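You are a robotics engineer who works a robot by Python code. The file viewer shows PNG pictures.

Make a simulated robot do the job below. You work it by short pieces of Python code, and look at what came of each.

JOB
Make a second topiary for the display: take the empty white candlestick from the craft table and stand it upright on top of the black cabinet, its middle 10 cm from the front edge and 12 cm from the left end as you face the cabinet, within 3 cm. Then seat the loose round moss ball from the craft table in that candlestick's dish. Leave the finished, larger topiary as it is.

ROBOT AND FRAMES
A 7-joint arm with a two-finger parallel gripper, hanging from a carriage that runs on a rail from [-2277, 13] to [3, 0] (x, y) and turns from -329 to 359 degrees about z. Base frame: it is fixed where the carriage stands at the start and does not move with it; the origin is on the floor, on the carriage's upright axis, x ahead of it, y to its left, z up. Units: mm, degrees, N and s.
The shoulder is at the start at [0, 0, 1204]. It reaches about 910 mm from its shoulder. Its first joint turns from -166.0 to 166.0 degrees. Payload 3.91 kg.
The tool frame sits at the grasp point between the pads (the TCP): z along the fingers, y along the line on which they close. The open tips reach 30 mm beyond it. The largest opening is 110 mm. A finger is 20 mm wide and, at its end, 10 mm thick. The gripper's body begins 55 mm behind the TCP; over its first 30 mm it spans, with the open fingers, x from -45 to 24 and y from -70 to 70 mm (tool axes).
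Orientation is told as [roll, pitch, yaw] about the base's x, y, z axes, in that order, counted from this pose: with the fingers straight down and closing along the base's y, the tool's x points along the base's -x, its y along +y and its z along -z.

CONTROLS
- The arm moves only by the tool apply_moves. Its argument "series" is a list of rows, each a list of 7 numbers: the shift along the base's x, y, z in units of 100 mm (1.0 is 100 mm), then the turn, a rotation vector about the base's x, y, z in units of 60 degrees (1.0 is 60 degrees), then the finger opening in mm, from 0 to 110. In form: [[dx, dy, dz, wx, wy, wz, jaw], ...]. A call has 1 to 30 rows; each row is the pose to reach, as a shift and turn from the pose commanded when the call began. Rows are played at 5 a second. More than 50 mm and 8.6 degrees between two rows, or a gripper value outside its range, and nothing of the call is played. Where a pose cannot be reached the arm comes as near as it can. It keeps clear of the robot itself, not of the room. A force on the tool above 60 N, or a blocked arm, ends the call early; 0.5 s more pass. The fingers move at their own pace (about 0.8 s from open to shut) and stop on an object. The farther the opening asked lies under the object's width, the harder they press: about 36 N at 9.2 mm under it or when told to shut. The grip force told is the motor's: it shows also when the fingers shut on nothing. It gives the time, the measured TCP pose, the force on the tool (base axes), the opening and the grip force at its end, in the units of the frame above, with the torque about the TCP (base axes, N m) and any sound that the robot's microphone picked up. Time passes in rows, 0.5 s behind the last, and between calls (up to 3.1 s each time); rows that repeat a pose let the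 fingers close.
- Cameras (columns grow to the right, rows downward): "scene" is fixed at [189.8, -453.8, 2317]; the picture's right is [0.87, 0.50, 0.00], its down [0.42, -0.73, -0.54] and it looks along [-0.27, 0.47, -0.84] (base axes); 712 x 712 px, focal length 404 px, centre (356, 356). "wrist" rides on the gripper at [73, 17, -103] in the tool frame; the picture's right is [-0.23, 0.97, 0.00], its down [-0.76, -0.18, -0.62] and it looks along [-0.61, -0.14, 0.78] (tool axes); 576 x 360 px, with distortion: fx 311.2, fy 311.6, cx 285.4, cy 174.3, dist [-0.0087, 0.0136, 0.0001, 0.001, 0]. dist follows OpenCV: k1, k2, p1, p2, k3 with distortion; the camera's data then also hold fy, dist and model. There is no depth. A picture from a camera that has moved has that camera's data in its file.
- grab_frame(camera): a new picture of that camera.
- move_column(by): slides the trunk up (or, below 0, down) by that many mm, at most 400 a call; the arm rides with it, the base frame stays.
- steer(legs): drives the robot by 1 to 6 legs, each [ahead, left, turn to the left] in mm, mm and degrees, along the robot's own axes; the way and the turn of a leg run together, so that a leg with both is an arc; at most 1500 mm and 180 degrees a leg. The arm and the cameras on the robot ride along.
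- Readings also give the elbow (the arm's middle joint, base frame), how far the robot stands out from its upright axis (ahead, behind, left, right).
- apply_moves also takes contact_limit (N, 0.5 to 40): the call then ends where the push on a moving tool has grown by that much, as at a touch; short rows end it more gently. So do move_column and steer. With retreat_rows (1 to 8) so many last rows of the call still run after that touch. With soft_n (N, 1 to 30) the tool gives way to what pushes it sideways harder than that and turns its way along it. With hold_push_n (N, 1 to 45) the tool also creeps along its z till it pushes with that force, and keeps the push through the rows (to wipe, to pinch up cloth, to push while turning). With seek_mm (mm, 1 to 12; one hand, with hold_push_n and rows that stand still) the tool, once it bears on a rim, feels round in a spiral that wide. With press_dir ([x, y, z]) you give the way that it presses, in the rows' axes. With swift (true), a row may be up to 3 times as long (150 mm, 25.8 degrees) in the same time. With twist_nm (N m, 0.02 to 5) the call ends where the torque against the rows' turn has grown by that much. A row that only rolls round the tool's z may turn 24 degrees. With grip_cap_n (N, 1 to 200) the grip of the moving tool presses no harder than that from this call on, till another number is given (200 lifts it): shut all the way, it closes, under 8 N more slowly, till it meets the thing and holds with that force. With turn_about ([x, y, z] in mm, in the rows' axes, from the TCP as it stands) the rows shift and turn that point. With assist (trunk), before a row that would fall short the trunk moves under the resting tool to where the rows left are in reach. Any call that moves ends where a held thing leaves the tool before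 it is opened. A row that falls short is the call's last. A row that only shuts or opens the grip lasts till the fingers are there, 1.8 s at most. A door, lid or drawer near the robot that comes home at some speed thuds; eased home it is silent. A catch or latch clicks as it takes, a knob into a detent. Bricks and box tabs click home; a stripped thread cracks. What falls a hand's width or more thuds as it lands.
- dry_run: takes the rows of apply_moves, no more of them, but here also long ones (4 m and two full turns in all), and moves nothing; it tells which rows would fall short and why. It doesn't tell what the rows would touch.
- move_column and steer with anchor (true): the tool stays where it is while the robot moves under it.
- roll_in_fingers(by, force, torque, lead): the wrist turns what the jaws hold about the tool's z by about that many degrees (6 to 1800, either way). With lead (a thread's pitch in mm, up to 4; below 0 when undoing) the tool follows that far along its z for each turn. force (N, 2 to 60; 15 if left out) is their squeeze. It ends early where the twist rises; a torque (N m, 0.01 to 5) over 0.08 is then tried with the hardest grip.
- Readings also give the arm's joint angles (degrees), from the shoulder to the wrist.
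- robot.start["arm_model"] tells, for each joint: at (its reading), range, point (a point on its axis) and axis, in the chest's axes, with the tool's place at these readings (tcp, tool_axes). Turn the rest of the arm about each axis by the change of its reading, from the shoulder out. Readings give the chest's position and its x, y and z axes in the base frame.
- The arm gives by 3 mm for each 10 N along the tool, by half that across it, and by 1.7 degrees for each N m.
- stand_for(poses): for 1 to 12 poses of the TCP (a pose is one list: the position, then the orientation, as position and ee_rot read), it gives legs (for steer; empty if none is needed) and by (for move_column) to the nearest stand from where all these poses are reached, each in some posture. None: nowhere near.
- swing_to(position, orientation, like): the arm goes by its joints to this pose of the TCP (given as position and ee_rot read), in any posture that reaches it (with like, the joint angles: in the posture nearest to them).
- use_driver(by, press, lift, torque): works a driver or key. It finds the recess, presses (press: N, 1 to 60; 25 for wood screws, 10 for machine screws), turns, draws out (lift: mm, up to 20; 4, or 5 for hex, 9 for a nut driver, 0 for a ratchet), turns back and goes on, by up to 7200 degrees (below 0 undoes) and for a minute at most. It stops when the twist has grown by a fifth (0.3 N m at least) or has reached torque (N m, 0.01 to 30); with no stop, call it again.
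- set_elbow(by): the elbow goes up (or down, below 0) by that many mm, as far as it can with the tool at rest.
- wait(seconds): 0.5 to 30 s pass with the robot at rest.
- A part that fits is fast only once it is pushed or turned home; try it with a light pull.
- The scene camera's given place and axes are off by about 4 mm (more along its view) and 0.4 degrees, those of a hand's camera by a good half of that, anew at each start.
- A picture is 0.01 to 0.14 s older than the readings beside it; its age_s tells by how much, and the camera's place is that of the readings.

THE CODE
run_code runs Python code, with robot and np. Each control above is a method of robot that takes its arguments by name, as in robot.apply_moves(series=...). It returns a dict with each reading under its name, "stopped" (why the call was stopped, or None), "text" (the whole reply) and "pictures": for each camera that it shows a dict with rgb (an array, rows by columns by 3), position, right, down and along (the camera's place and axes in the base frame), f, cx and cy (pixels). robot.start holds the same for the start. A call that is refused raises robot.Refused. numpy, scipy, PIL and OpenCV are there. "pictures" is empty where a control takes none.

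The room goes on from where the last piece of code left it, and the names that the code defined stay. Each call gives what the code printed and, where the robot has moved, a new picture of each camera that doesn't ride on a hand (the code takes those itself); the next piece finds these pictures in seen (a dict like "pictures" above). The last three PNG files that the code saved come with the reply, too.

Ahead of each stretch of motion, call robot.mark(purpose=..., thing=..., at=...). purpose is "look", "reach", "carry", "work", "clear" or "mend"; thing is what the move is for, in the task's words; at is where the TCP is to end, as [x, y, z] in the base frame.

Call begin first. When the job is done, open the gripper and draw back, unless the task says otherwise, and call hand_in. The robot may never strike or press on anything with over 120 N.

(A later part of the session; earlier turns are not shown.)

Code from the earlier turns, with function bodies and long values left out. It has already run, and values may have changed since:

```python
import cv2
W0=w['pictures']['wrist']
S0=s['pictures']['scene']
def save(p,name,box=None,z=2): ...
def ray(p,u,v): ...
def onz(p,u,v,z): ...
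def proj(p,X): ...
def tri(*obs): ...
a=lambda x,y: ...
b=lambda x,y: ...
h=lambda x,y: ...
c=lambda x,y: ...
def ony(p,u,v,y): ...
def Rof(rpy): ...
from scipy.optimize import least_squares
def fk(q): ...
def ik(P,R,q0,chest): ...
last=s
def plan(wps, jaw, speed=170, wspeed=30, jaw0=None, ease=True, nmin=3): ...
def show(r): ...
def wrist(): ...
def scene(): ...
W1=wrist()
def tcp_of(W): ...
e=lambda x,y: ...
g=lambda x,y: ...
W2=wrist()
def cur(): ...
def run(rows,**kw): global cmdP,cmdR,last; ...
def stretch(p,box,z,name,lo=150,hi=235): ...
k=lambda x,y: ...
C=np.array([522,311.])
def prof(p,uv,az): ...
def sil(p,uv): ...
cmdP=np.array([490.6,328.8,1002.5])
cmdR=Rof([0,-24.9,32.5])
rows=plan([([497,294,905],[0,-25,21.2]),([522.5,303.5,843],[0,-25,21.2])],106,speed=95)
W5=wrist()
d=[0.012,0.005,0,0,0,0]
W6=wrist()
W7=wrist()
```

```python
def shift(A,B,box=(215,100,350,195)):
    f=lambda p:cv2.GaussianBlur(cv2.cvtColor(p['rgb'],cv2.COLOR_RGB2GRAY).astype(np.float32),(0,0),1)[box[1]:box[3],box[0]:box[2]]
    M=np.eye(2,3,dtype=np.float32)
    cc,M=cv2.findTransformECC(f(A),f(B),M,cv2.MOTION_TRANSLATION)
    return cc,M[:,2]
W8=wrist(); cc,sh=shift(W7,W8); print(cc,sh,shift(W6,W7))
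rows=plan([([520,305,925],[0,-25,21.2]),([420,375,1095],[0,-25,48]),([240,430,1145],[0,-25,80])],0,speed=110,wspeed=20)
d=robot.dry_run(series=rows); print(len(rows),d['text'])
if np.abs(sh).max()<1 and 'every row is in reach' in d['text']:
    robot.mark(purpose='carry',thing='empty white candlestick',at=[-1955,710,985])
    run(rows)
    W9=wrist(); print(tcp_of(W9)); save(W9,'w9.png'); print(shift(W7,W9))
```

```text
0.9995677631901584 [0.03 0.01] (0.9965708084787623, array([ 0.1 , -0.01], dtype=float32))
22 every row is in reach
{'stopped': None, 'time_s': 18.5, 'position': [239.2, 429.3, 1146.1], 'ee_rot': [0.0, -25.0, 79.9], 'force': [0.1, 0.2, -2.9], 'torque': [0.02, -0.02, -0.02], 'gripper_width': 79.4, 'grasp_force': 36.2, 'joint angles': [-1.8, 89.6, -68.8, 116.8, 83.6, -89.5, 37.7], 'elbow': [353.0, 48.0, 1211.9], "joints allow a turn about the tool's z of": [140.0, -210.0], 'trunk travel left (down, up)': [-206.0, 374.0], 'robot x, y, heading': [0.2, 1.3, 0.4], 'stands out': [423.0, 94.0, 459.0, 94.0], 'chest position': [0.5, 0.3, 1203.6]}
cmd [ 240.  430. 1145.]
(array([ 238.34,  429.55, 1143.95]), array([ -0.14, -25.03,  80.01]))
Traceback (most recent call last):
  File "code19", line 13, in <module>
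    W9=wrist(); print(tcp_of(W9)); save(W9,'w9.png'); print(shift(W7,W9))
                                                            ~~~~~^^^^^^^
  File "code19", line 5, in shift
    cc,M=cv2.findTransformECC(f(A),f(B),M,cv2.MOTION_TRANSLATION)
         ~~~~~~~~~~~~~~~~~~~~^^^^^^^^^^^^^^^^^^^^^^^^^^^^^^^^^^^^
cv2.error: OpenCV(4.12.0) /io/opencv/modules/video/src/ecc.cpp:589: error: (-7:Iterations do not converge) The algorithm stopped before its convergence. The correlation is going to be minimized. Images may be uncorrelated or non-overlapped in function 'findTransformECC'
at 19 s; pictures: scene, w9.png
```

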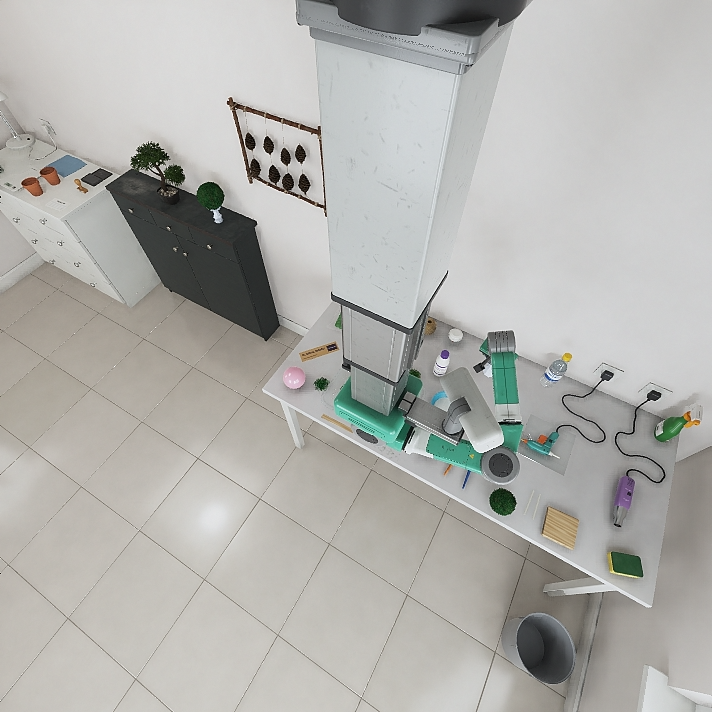

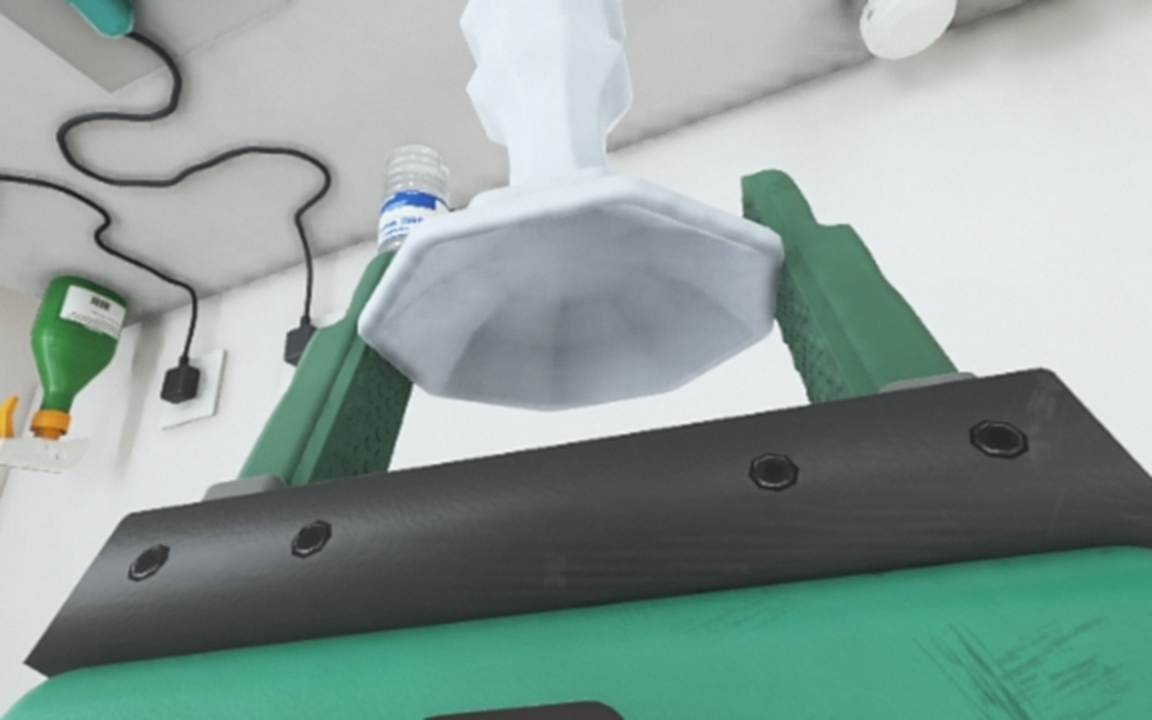

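```python
S9=scene()
def drive(legs,**kw):
    global last,cmdP,cmdR
    c0=np.array(last['chest position']); A0=np.array(last['chest axes']).T
    last=robot.steer(legs=legs,**kw); show(last); print(last['chest axes'])
    c1=np.array(last['chest position'])
    cmdP=cmdP+c1-c0; print('cmd',cmdP)
robot.mark(purpose='carry',thing='empty white candlestick',at=[-1955,710,985])
drive([[-1500,0,0]])
W10=wrist(); S10=scene(); print(tcp_of(W10),S10['position']); save(W10,'w10.png')
```

```text
{'stopped': None, 'time_s': 26.0, 'position': [-1261.7, 446.5, 1146.5], 'ee_rot': [0.0, -25.0, 82.0], 'force': [0.3, 0.2, -1.8], 'torque': [0.01, 0.01, -0.05], 'gripper_width': 79.4, 'grasp_force': 36.2, 'joint angles': [-1.8, 89.5, -68.9, 116.9, 83.5, -89.5, 37.7], 'elbow': [-1129.8, 67.6, 1215.0], 'trunk travel left (down, up)': [-205.0, 375.0], 'robot x, y, heading': [-1480.2, 6.9, 2.0], 'stands out': [423.0, 94.0, 459.0, 94.0], 'chest position': [-1483.8, 9.8, 1203.5]}
[[0.9993, 0.0379, -0.0001], [-0.0379, 0.9993, -0.0002], [0.0001, 0.0002, 1.0]]
cmd [-1244.3   439.5  1144.9]
(array([-1262.7 ,   447.04,  1144.96]), array([ -0.08, -25.03,  82.1 ])) [ 189.8 -453.8 2317. ]
at 26 s; pictures: scene, w10.png
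```

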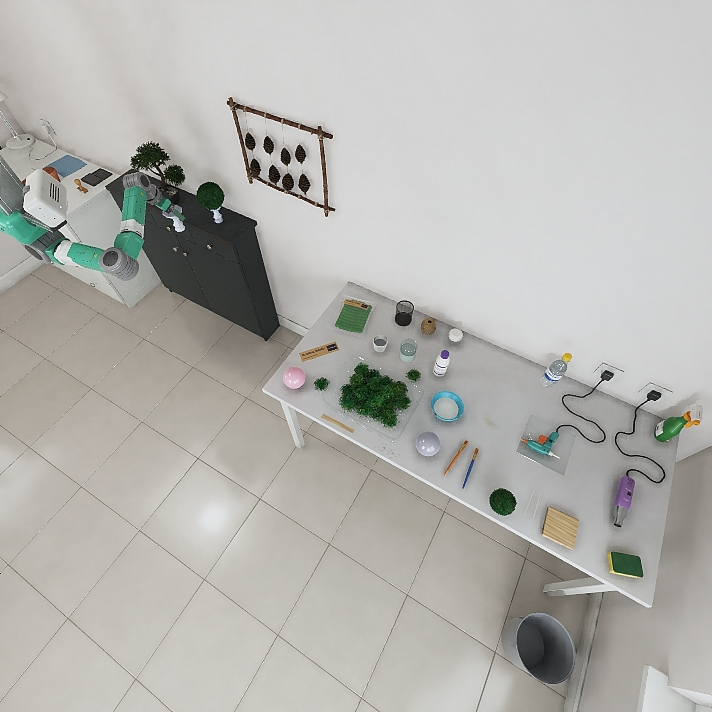

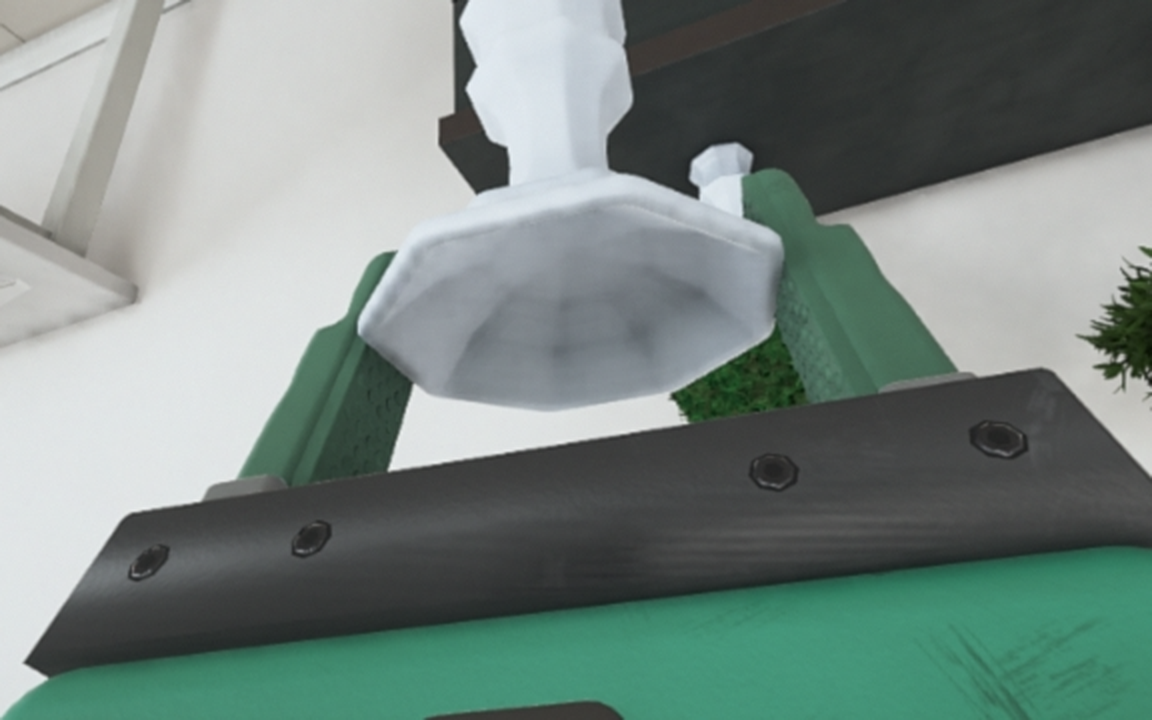

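```python
print('FR',tri((W10,*h(439,143)),(S0,*b(760,668))))
print('foot',tri((W10,*h(722,165)),(S0,*b(692,552))))
for z in (880,900):print(z,[onz(W10,*h(*q),z) for q in [(439,143),(632,78),(850,0),(818,216),(1150,125)]])
def resync():
    global cmdP,cmdR
    p,r=tcp_of(wrist())
    cmdP=(p+np.array(last['position']))/2; cmdR=Rof([0,-25,(r[2]+last['ee_rot'][2])/2]); print('cmd',cmdP,r)
def drive(legs,**kw):
    global last
    last=robot.steer(legs=legs,**kw); show(last); resync()
robot.mark(purpose='carry',thing='empty white candlestick',at=[-1955,710,985])
drive([[-715,0,0]])
W11=wrist(); S11=scene(); save(W11,'w11.png')
```

```text
FR (array([-1140. ,   597.5,   903.5]), [1.2, 1.2])
foot (array([-1307. ,   692.7,   910.9]), [0.3, 0.3])
880 [array([-1127.84,   619.03,   880.  ]), array([-1265.29,   623.39,   880.  ]), array([-1397.14,   624.5 ,   880.  ]), array([-1378.92,   832.04,   880.  ]), array([-1623.71,   835.37,   880.  ])]
900 [array([-1137.87,   602.14,   900.  ]), array([-1266.96,   606.24,   900.  ]), array([-1390.8 ,   607.27,   900.  ]), array([-1373.69,   802.2 ,   900.  ]), array([-1603.6 ,   805.33,   900.  ])]
{'stopped': None, 'time_s': 30.0, 'position': [-1965.5, 445.0, 1144.9], 'ee_rot': [0.0, -25.0, 80.6], 'force': [0.8, 0.2, -1.7], 'torque': [-0.01, 0.0, 0.0], 'gripper_width': 79.4, 'grasp_force': 36.3, 'joint angles': [-1.8, 89.5, -68.9, 116.9, 83.5, -89.5, 37.7], 'elbow': [-1847.5, 65.4, 1212.2], 'trunk travel left (down, up)': [-205.0, 375.0], 'robot x, y, heading': [-2202.2, 9.1, 0.6], 'stands out': [423.0, 94.0, 459.0, 94.0], 'chest position': [-2198.0, 13.3, 1202.7]}
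cmd [-1965.67   444.78  1144.36] [ -0.16 -25.06  80.68]
at 30 s; pictures: scene, w11.png
```

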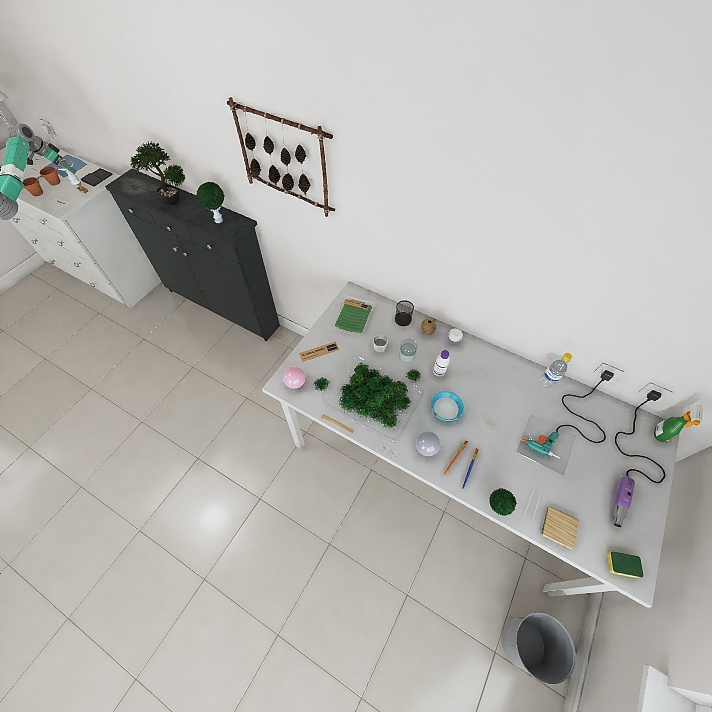

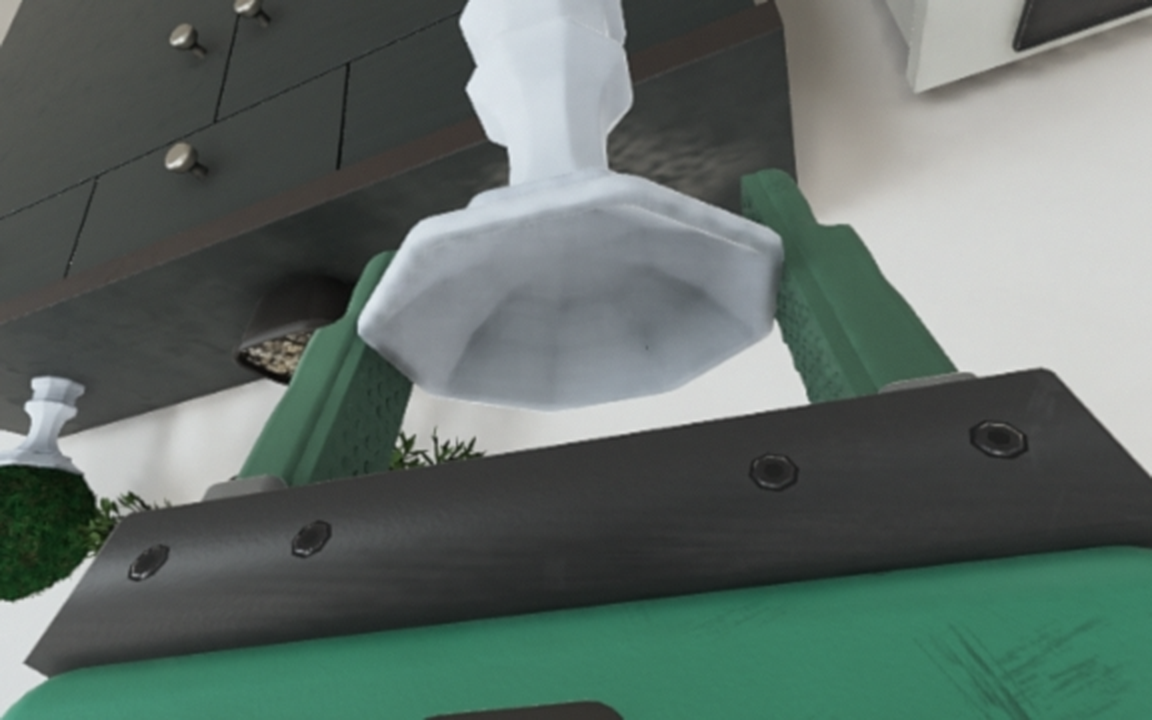

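```python
print('FL',tri((W11,*h(783,27)),(S0,*b(128,384))))
print('foot',tri((W10,*h(722,165)),(W11,*h(58,386))))
for z in (895,900,905,910):print(z,[onz(W11,*h(*q),z) for q in [(783,27),(797,178),(635,84),(490,140),(0,325),(100,426),(260,380)]])
for y in (620,660,700,740,780): print(y,ony(W11,*h(487,452),y),ony(W11,*h(440,435),y),ony(S0,*b(252,260),y),ony(S0,*b(275,300),y))
print('pot',tri((W11,*h(300,345)),(S0,*b(440,408))))
save(S11,'s11.png',(95,130,205,220),10); save(W11,'w11.png',(290,0,430,110),8)
```

```text
FL (array([-2052.2,   601.1,   906.1]), [1.0, 1.0])
foot (array([-1307.7,   708. ,   898. ]), [0.2, 0.2])
895 [array([-2054.4,   612.1,   895. ]), array([-2054.56,   750.5 ,   895.  ]), array([-1965.78,   612.29,   895.  ]), array([-1865.61,   612.61,   895.  ]), array([-1384.16,   610.15,   895.  ]), array([-1229.64,   805.53,   895.  ]), array([-1475.35,   807.87,   895.  ])]
900 [array([-2053.51,   607.74,   900.  ]), array([-2053.67,   743.93,   900.  ]), array([-1966.31,   607.93,   900.  ]), array([-1867.74,   608.25,   900.  ]), array([-1393.98,   605.83,   900.  ]), array([-1241.93,   798.08,   900.  ]), array([-1483.72,   800.38,   900.  ])]
905 [array([-2052.62,   603.38,   905.  ]), array([-2052.78,   737.36,   905.  ]), array([-1966.84,   603.57,   905.  ]), array([-1869.86,   603.88,   905.  ]), array([-1403.81,   601.5 ,   905.  ]), array([-1254.22,   790.64,   905.  ]), array([-1492.08,   792.89,   905.  ])]
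910 [array([-2051.73,   599.03,   910.  ]), array([-2051.89,   730.79,   910.  ]), array([-1967.37,   599.21,   910.  ]), array([-1871.99,   599.52,   910.  ]), array([-1413.63,   597.17,   910.  ]), array([-1266.51,   783.19,   910.  ]), array([-1500.44,   785.41,   910.  ])]
620 [-1851.6    620.    1104.04] [-1823.12   620.    1088.52] [-1718.7    620.    1146.88] [-1713.45   620.    1105.87]
660 [-1830.62   660.    1089.24] [-1798.08   660.    1071.5 ] [-1789.79   660.    1103.29] [-1784.35   660.    1060.76]
700 [-1809.64   700.    1074.43] [-1773.04   700.    1054.49] [-1860.89   700.    1059.7 ] [-1855.24   700.    1015.64]
740 [-1788.66   740.    1059.63] [-1748.     740.    1037.47] [-1931.98   740.    1016.12] [-1926.14   740.     970.53]
780 [-1767.67   780.    1044.82] [-1722.95   780.    1020.45] [-2003.07   780.     972.53] [-1997.04   780.     925.41]
pot (array([-1644.2,   695.7,   954.2]), [5.4, 5.4])
at 30 s; pictures: s11.png, w11.png
```

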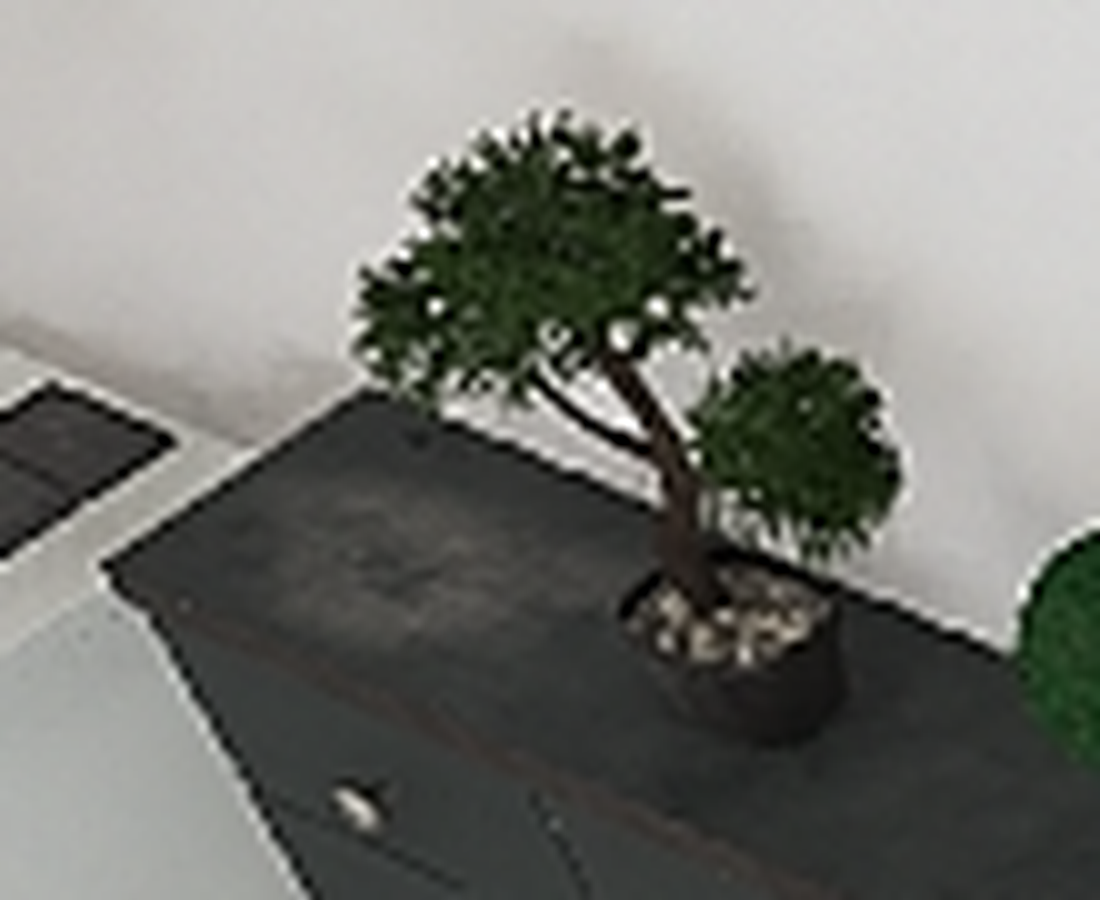

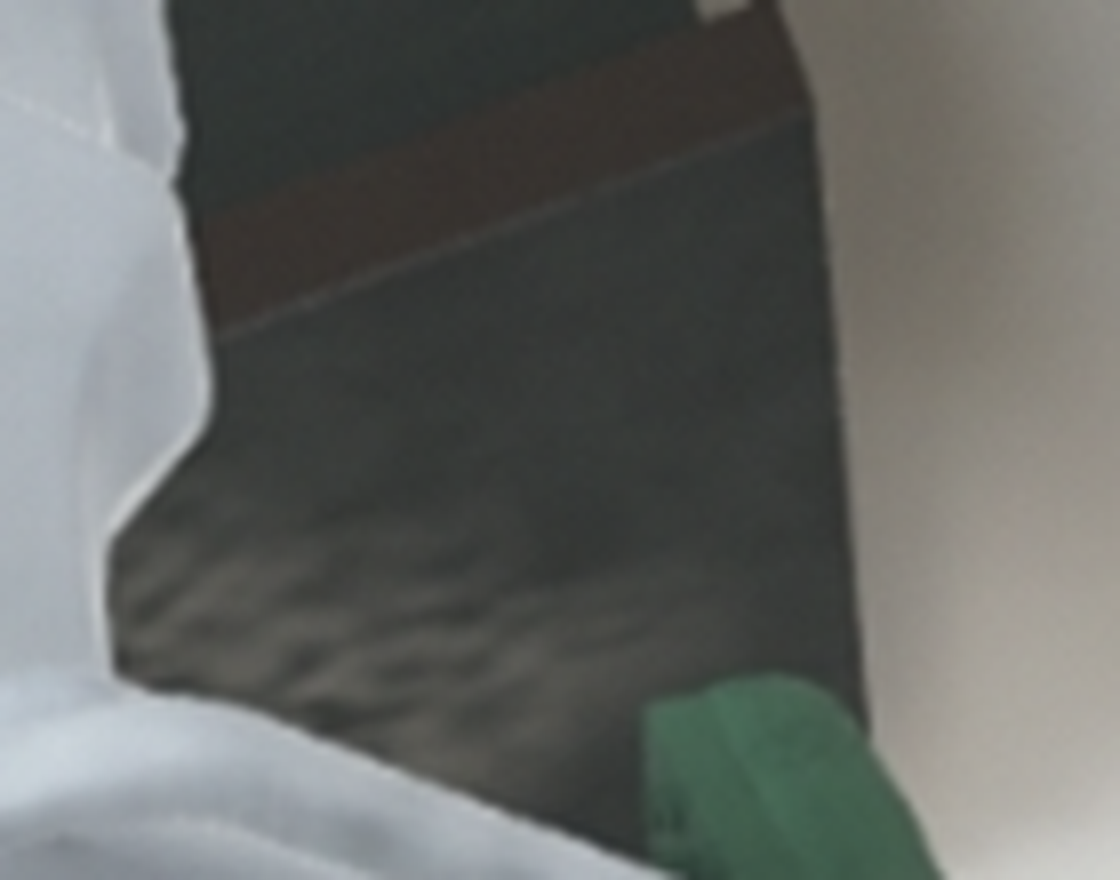

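```python
TG=np.array([-1934,706.])
rows=plan([([-1946,640,1085],[0,-24.8,74]),([*TG,1014],[0,-24.8,72])],0,speed=110,wspeed=20)
d=robot.dry_run(series=rows); print(len(rows),d['text'])
if 'every row is in reach' in d['text']:
    robot.mark(purpose='carry',thing='empty white candlestick',at=[*TG,993])
    run(rows)
    W12=wrist(); S12=scene(); print(tcp_of(W12)); save(W12,'w12.png'); save(S12,'s12.png',(60,100,205,220),7)
```

```text
14 every row is in reach
{'stopped': None, 'time_s': 33.2, 'position': [-1934.1, 705.7, 1014.7], 'ee_rot': [0.0, -25.0, 71.8], 'force': [0.6, 0.4, -1.9], 'torque': [0.02, -0.03, -0.03], 'gripper_width': 79.4, 'grasp_force': 36.0, 'joint angles': [-41.5, 84.5, -79.8, 54.9, 69.1, -72.4, 25.6], 'elbow': [-1963.8, 276.5, 1174.0], "joints allow a turn about the tool's z of": [150.0, -200.0], 'trunk travel left (down, up)': [-205.0, 375.0], 'robot x, y, heading': [-2202.5, 9.1, 0.6], 'stands out': [329.0, 100.0, 726.0, 100.0], 'chest position': [-2198.4, 13.1, 1202.9]}
cmd [-1934.   706.  1014.]
(array([-1935.81,   704.79,  1012.51]), array([ -0.04, -25.01,  71.85]))
at 33 s; pictures: scene, w12.png, s12.png
```

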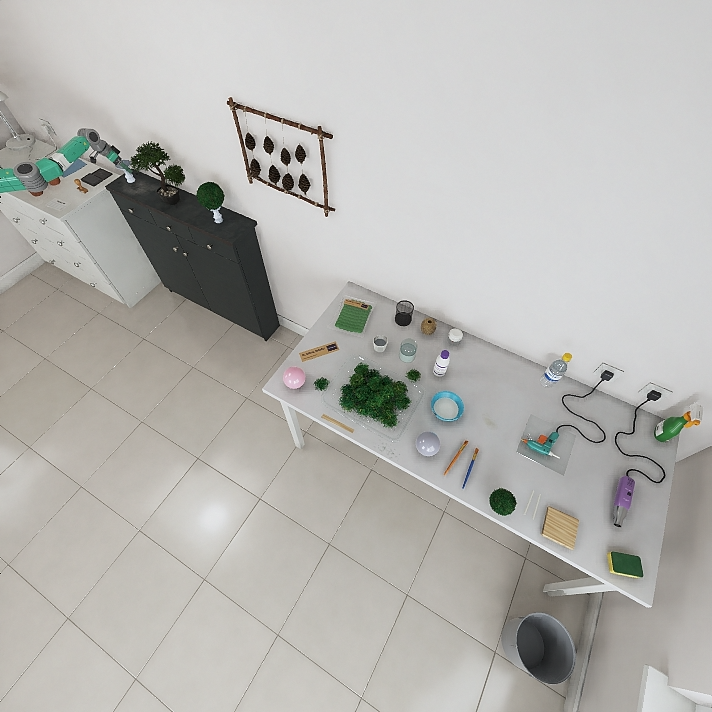

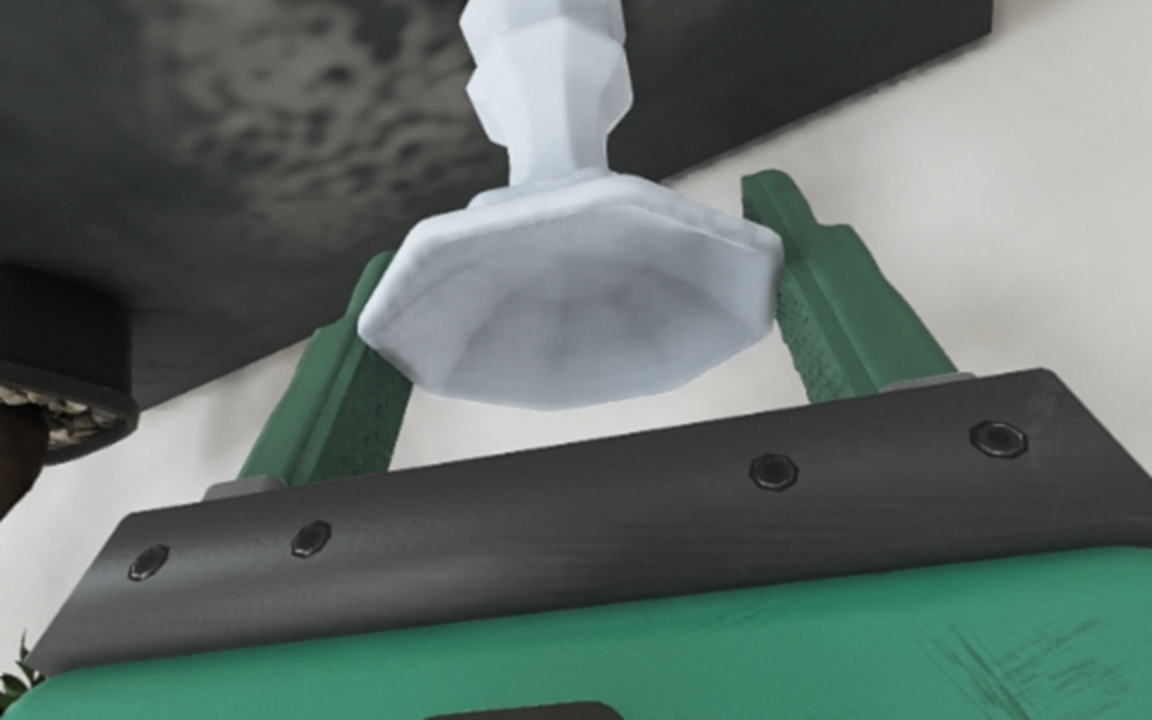

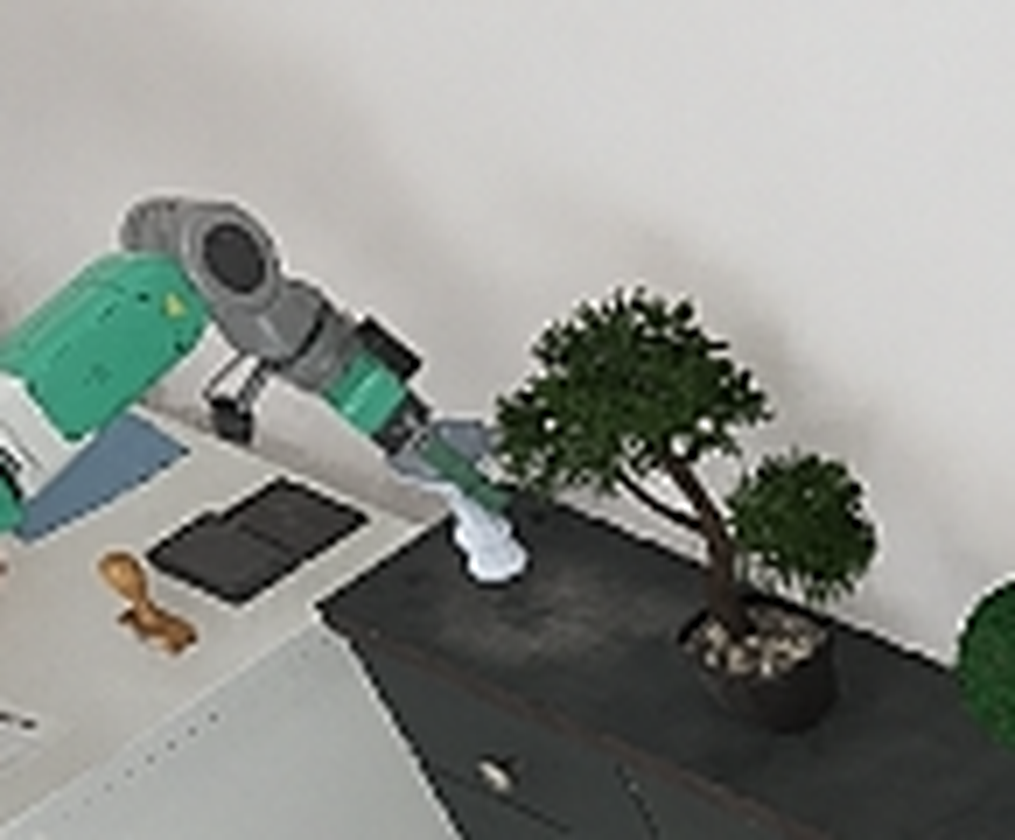

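```python
for z in (895,900,905):print(z,[onz(W12,*h(*q),z) for q in [(992,32),(670,180),(145,410)]])
robot.mark(purpose='carry',thing='empty white candlestick',at=[*TG,993])
zs=[4,8,11.5,14]+list(np.arange(15.3,31,1.2))
run([[0.008*min(1,z/11),0.008*min(1,z/11),-z/100,0,0,0,0] for z in zs],contact_limit=3)
W13=wrist(); print(tcp_of(W13)); save(W13,'w13.png')
```

```text
895 [array([-2054.46,   812.03,   895.  ]), array([-1933.05,   813.68,   895.  ]), array([-1551.53,   808.3 ,   895.  ])]
900 [array([-2052.53,   806.35,   900.  ]), array([-1934.46,   807.96,   900.  ]), array([-1563.44,   802.73,   900.  ])]
905 [array([-2050.6 ,   800.68,   905.  ]), array([-1935.87,   802.24,   905.  ]), array([-1575.35,   797.16,   905.  ])]
{'stopped': "stopped in row 12: the force on the tool changed by as much as was asked; the commanded pose now lies on the row's line, as far along as the tool got", 'time_s': 36.2, 'position': [-1934.1, 705.7, 994.1], 'ee_rot': [0.0, -25.0, 71.8], 'force': [0.8, 0.8, -2.1], 'torque': [0.0, 0.01, 0.02], 'gripper_width': 79.4, 'grasp_force': 36.1, 'joint angles': [-41.5, 83.8, -82.0, 54.4, 69.7, -70.0, 25.8], 'elbow': [-1960.8, 281.1, 1167.9], "joints allow a turn about the tool's z of": [150.0, -200.0], 'trunk travel left (down, up)': [-205.0, 375.0], 'robot x, y, heading': [-2202.5, 9.1, 0.6], 'stands out': [329.0, 100.0, 727.0, 100.0], 'chest position': [-2198.5, 13.0, 1202.6], 'stopped in row 12': "the force on the tool changed by as much as was asked; the commanded pose now lies on the row's line, as far along as the tool got"}
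cmd [-1934.1   705.7   994.1]
(array([-1936.07,   706.36,   993.01]), array([ -0.11, -24.95,  71.82]))
at 36 s; pictures: scene, w13.png
```

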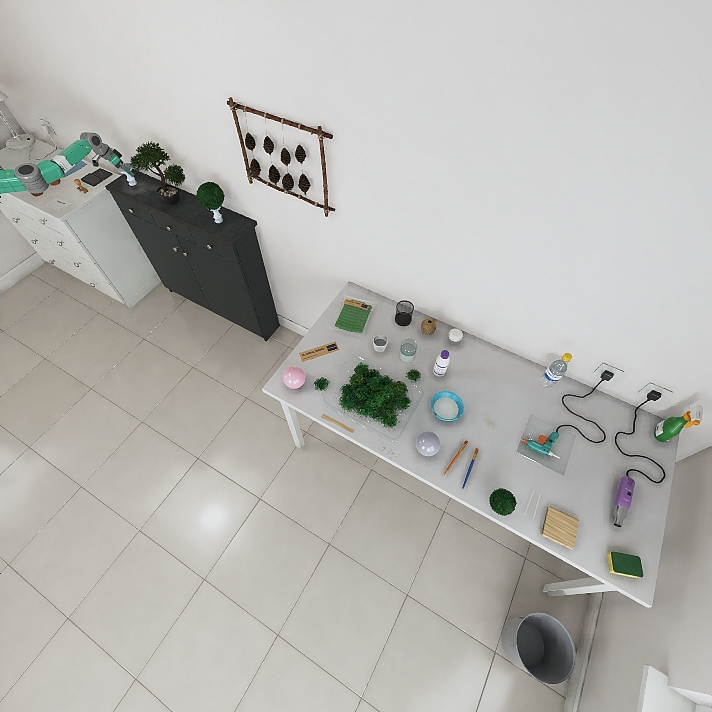

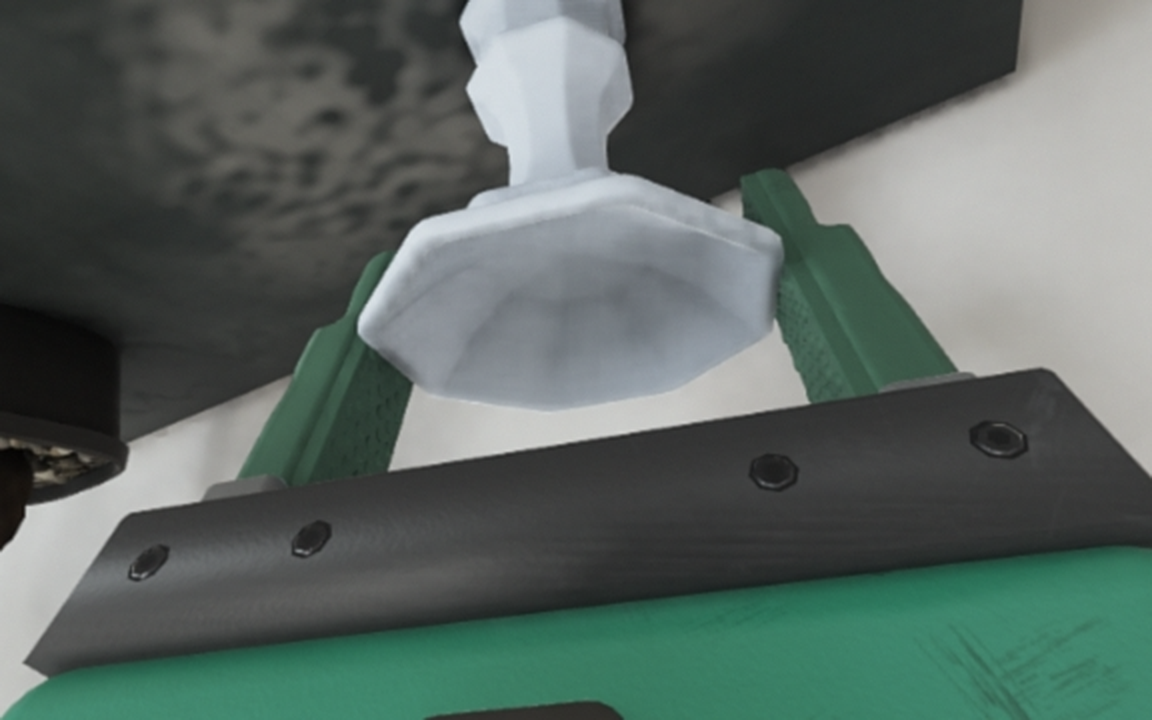

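```python
robot.mark(purpose='clear',thing='empty white candlestick',at=[-1950,530,1085])
run([[0,0,-0.007,0,0,0,0],[0,0,-0.007,0,0,0,84],[0,0,-0.007,0,0,0,110]])
W14=wrist(); print(tcp_of(W14)); save(W14,'w14.png')
if last['gripper_width']>100:
    rows=plan([([-1942,682,1047],[0,-25,71.8]),([-1950,530,1085],[0,-25,68])],110,speed=120)
    run(rows)
    W15=wrist(); S15=scene(); print(tcp_of(W15)); save(W15,'w15.png'); save(S15,'s15.png',(60,100,205,220),7)
```

```text
{'stopped': None, 'time_s': 37.2, 'position': [-1933.7, 706.3, 994.0], 'ee_rot': [0.0, -25.0, 71.8], 'force': [0.3, -0.6, 0.3], 'mean force': [0.32, 0.01, -0.14], 'torque': [-0.02, 0.02, 0.01], 'gripper_width': 109.9, 'grasp_force': 0.1, 'joint angles': [-41.6, 83.7, -82.0, 54.2, 69.6, -70.0, 25.7], 'elbow': [-1964.3, 278.1, 1168.8], "joints allow a turn about the tool's z of": [150.0, -200.0], 'trunk travel left (down, up)': [-205.0, 375.0], 'robot x, y, heading': [-2202.5, 9.1, 0.6], 'stands out': [344.0, 100.0, 732.0, 100.0], 'chest position': [-2198.4, 13.2, 1202.6]}
cmd [-1934.1   705.7   993.4]
(array([-1934.01,   706.48,   991.68]), array([ -0.05, -25.  ,  71.74]))
{'stopped': None, 'time_s': 39.7, 'position': [-1945.9, 529.1, 1086.0], 'ee_rot': [-0.1, -24.9, 68.4], 'force': [-0.1, 0.8, -0.9], 'torque': [-0.02, 0.0, -0.01], 'gripper_width': 109.9, 'grasp_force': 0.2, 'joint angles': [-12.8, 88.0, -78.0, 103.2, 72.3, -85.3, 47.0], 'elbow': [-1860.6, 132.0, 1200.9], "joints allow a turn about the tool's z of": [140.0, -220.0], 'trunk travel left (down, up)': [-205.0, 375.0], 'robot x, y, heading': [-2202.5, 9.1, 0.6], 'stands out': [409.0, 94.0, 558.0, 94.0], 'chest position': [-2198.4, 13.2, 1203.0]}
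cmd [-1950.   530.  1085.]
(array([-1946.44,   529.61,  1083.71]), array([ -0.27, -24.93,  68.49]))
at 40 s; pictures: scene, w14.png, w15.png, s15.png
```

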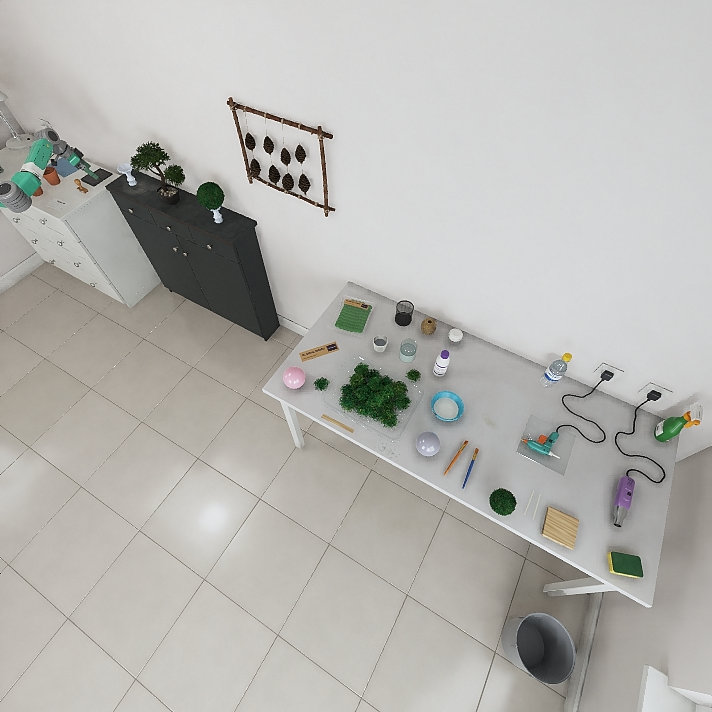

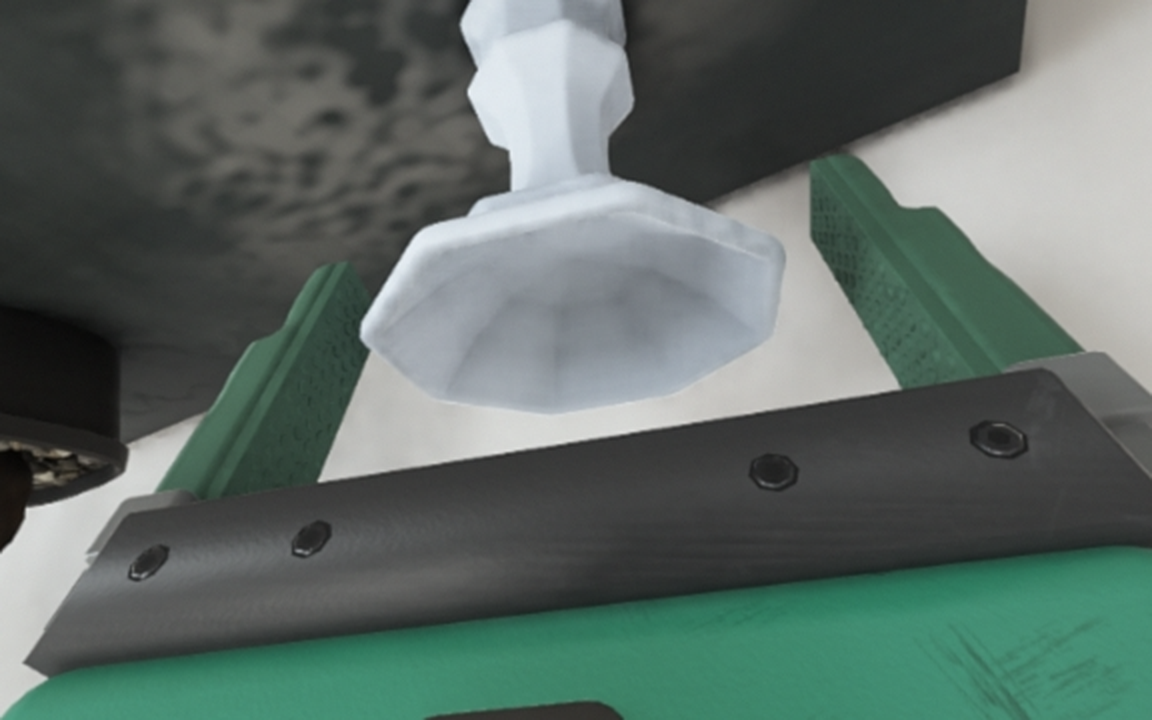

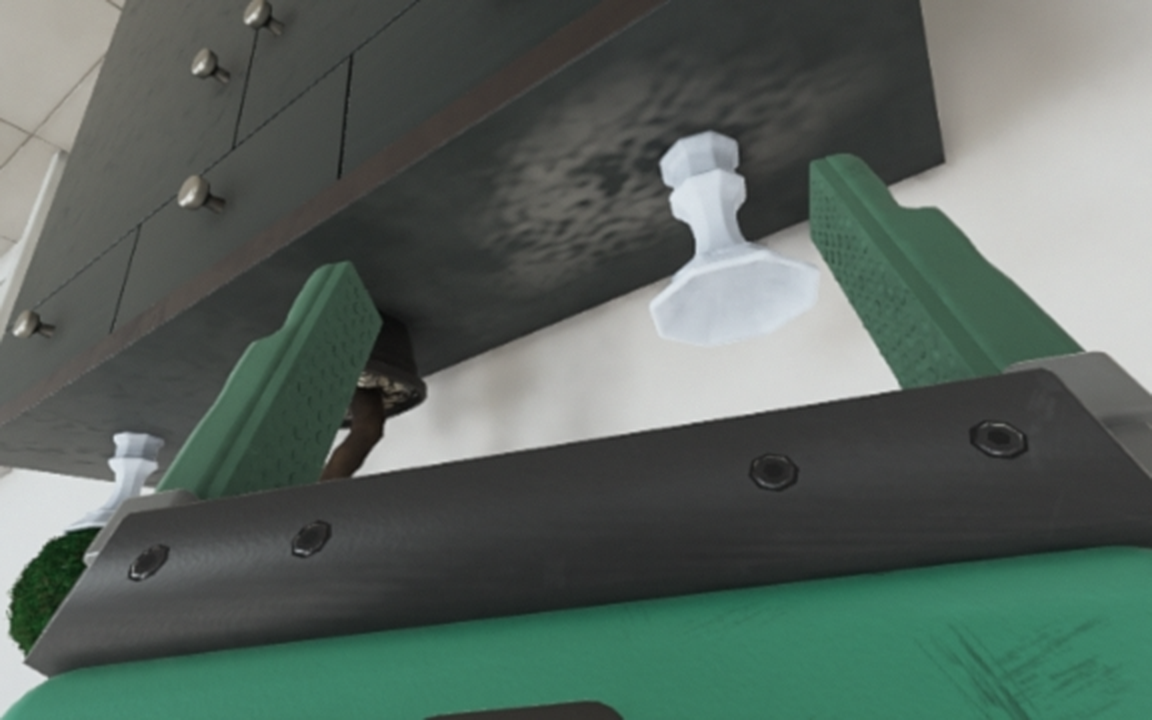

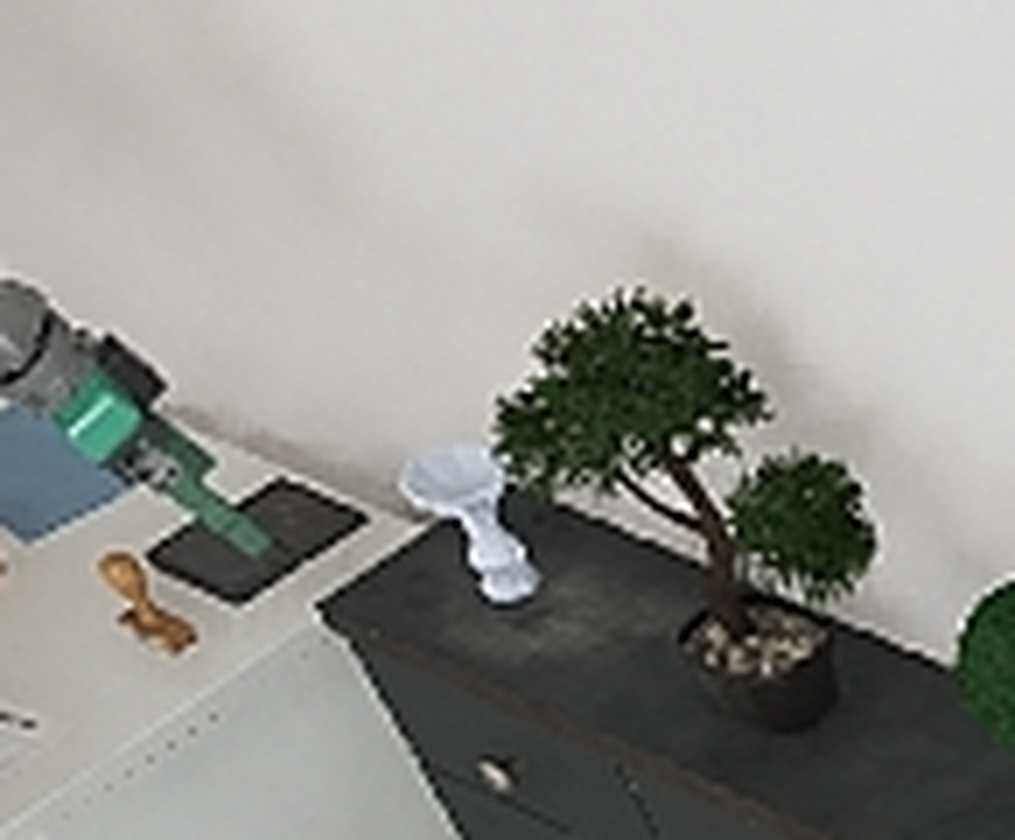

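```python
print('edges',[onz(W15,*h(*q),900) for q in [(945,162),(920,0),(668,2),(300,237)]])
print('foot',[onz(W15,*h(*q),902) for q in [(659,165),(739,166),(663,184),(738,144)]])
VW14=[(359,333),(419,236),(623,189),(786,249),(773,337),(676,395),(552,414),(432,398)]
P=np.array([onz(W14,*h(*q),996) for q in VW14]); m=P.mean(0); print(m,np.linalg.norm(P-m,axis=1))
print([onz(W15,*h(*q),996) for q in [(649,310),(817,302),(660,336),(820,272)]])
def ballfit(p,box,thr=None,excl=None,viz=None):
    im=p['rgb'].astype(float); 
    m=(im.sum(2)<(thr or 300))&(im[...,1]>=im[...,2])
    mm=np.zeros_like(m); mm[box[1]:box[3],box[0]:box[2]]=m[box[1]:box[3],box[0]:box[2]]
    cs,_=cv2.findContours(mm.astype(np.uint8),cv2.RETR_EXTERNAL,cv2.CHAIN_APPROX_NONE)
    cc=max(cs,key=cv2.contourArea)[:,0]
    cc=np.array([q for q in cc if box[0]<q[0]<box[2]-1 and box[1]<q[1]<box[3]-1 and not (excl and excl(*q))])
    D=np.array([ray(p,*map(float,q))[1] for q in cc])
    n=np.linalg.lstsq(D,np.ones(len(D)),rcond=None)[0]
    f=lambda x:np.arccos(D@(np.r_[x[:3]]/np.linalg.norm(x[:3])))-x[3]
    x=least_squares(f,np.r_[n/np.linalg.norm(n),np.arccos(min(1,1/np.linalg.norm(n)))],loss='soft_l1',f_scale=0.005).x
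    if viz:
        v=p['rgb'].copy(); v[cc[:,1],cc[:,0]]=(255,0,0); save(v,viz)
    return np.array(p['position']),x[:3]/np.linalg.norm(x[:3]),x[3]+.5/p['f']
def trir(*rs):
    A=sum(np.eye(3)-np.outer(d,d) for o,d,_ in rs); bb=sum((np.eye(3)-np.outer(d,d))@o for o,d,_ in rs)
    X=np.linalg.solve(A,bb); return X,[np.linalg.norm(X-o)*np.sin(an) for o,d,an in rs],[np.linalg.norm(np.cross(X-o,d)) for o,d,an in rs]
bS=ballfit(S15,(480,480,525,525)); bW=ballfit(W1,(0,0,125,60))
print(trir(bS,bW)); o,d,an=bS; X=o+d*(795-o[2])/d[2]; print(X,np.linalg.norm(X-o)*np.sin(an))
```

```text
edges [array([-2051.5 ,   805.34,   900.  ]), array([-2051.99,   678.58,   900.  ]), array([-1960.94,   610.29,   900.  ]), array([-1711.83,   609.5 ,   900.  ])]
foot [array([-1914.62,   694.14,   902.  ]), array([-1950.79,   724.65,   902.  ]), array([-1909.46,   709.8 ,   902.  ]), array([-1956.4 ,   707.64,   902.  ])]
[-1932.73   708.08   996.  ] [42.99 43.8  43.44 43.07 43.42 44.83 42.96 43.01]
[array([-1898.79,   681.88,   996.  ]), array([-1967.44,   734.22,   996.  ]), array([-1890.62,   710.55,   996.  ]), array([-1975.75,   706.26,   996.  ])]
(array([484.79, 113.29, 791.75]), [np.float64(46.1811982449434), np.float64(40.56842487412638)], [np.float64(6.399639636633343), np.float64(6.399639636633259)])
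[478.56 108.27 795.  ] 46.018632679901096
at 40 s; pictures: none, as the robot has not moved
```

```python
rows=plan([([-1805,330,1030],[0,-25,40]),([-1738,98,965],[0,-25,12])],110,speed=200,wspeed=35)
d=robot.dry_run(series=rows); print(len(rows),d['text'])
if 'every row is in reach' in d['text']:
    robot.mark(purpose='reach',thing='loose round moss ball',at=[478,113,800])
    run(rows)
    if last['stopped'] is None:
        drive([[1500,0,0],[590,0,0]])
        W16=wrist(); S16=scene(); save(W16,'w16.png')
```

```text
14 every row is in reach
{'stopped': None, 'time_s': 42.9, 'position': [-1738.0, 98.7, 968.3], 'ee_rot': [0.0, -24.7, 12.3], 'force': [0.2, -0.7, -0.3], 'torque': [-0.04, 0.02, 0.0], 'gripper_width': 109.9, 'grasp_force': 0.1, 'joint angles': [52.7, 76.1, -90.6, 125.5, 56.8, -85.1, 60.0], 'elbow': [-1956.5, -236.4, 1116.7], "joints allow a turn about the tool's z of": [140.0, -190.0], 'trunk travel left (down, up)': [-205.0, 375.0], 'robot x, y, heading': [-2202.5, 9.0, 0.6], 'stands out': [497.0, 99.0, 151.0, 325.0], 'chest position': [-2198.4, 13.1, 1202.2]}
cmd [-1738.    98.   965.]
{'stopped': None, 'time_s': 53.6, 'position': [397.5, 99.4, 967.7], 'ee_rot': [0.0, -24.7, 13.8], 'force': [-0.6, -0.4, 0.6], 'torque': [0.03, 0.0, 0.0], 'gripper_width': 109.9, 'grasp_force': 0.0, 'joint angles': [52.6, 76.1, -90.7, 125.4, 56.8, -85.1, 60.0], 'elbow': [187.8, -241.4, 1117.6], 'trunk travel left (down, up)': [-205.0, 375.0], 'robot x, y, heading': [-60.6, 1.7, 2.5], 'stands out': [497.0, 99.0, 151.0, 325.0], 'chest position': [-61.8, 0.6, 1203.0]}
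cmd [397.7  100.15 967.42] [ -0.12 -24.71  14.09]
at 54 s; pictures: scene, w16.png
```

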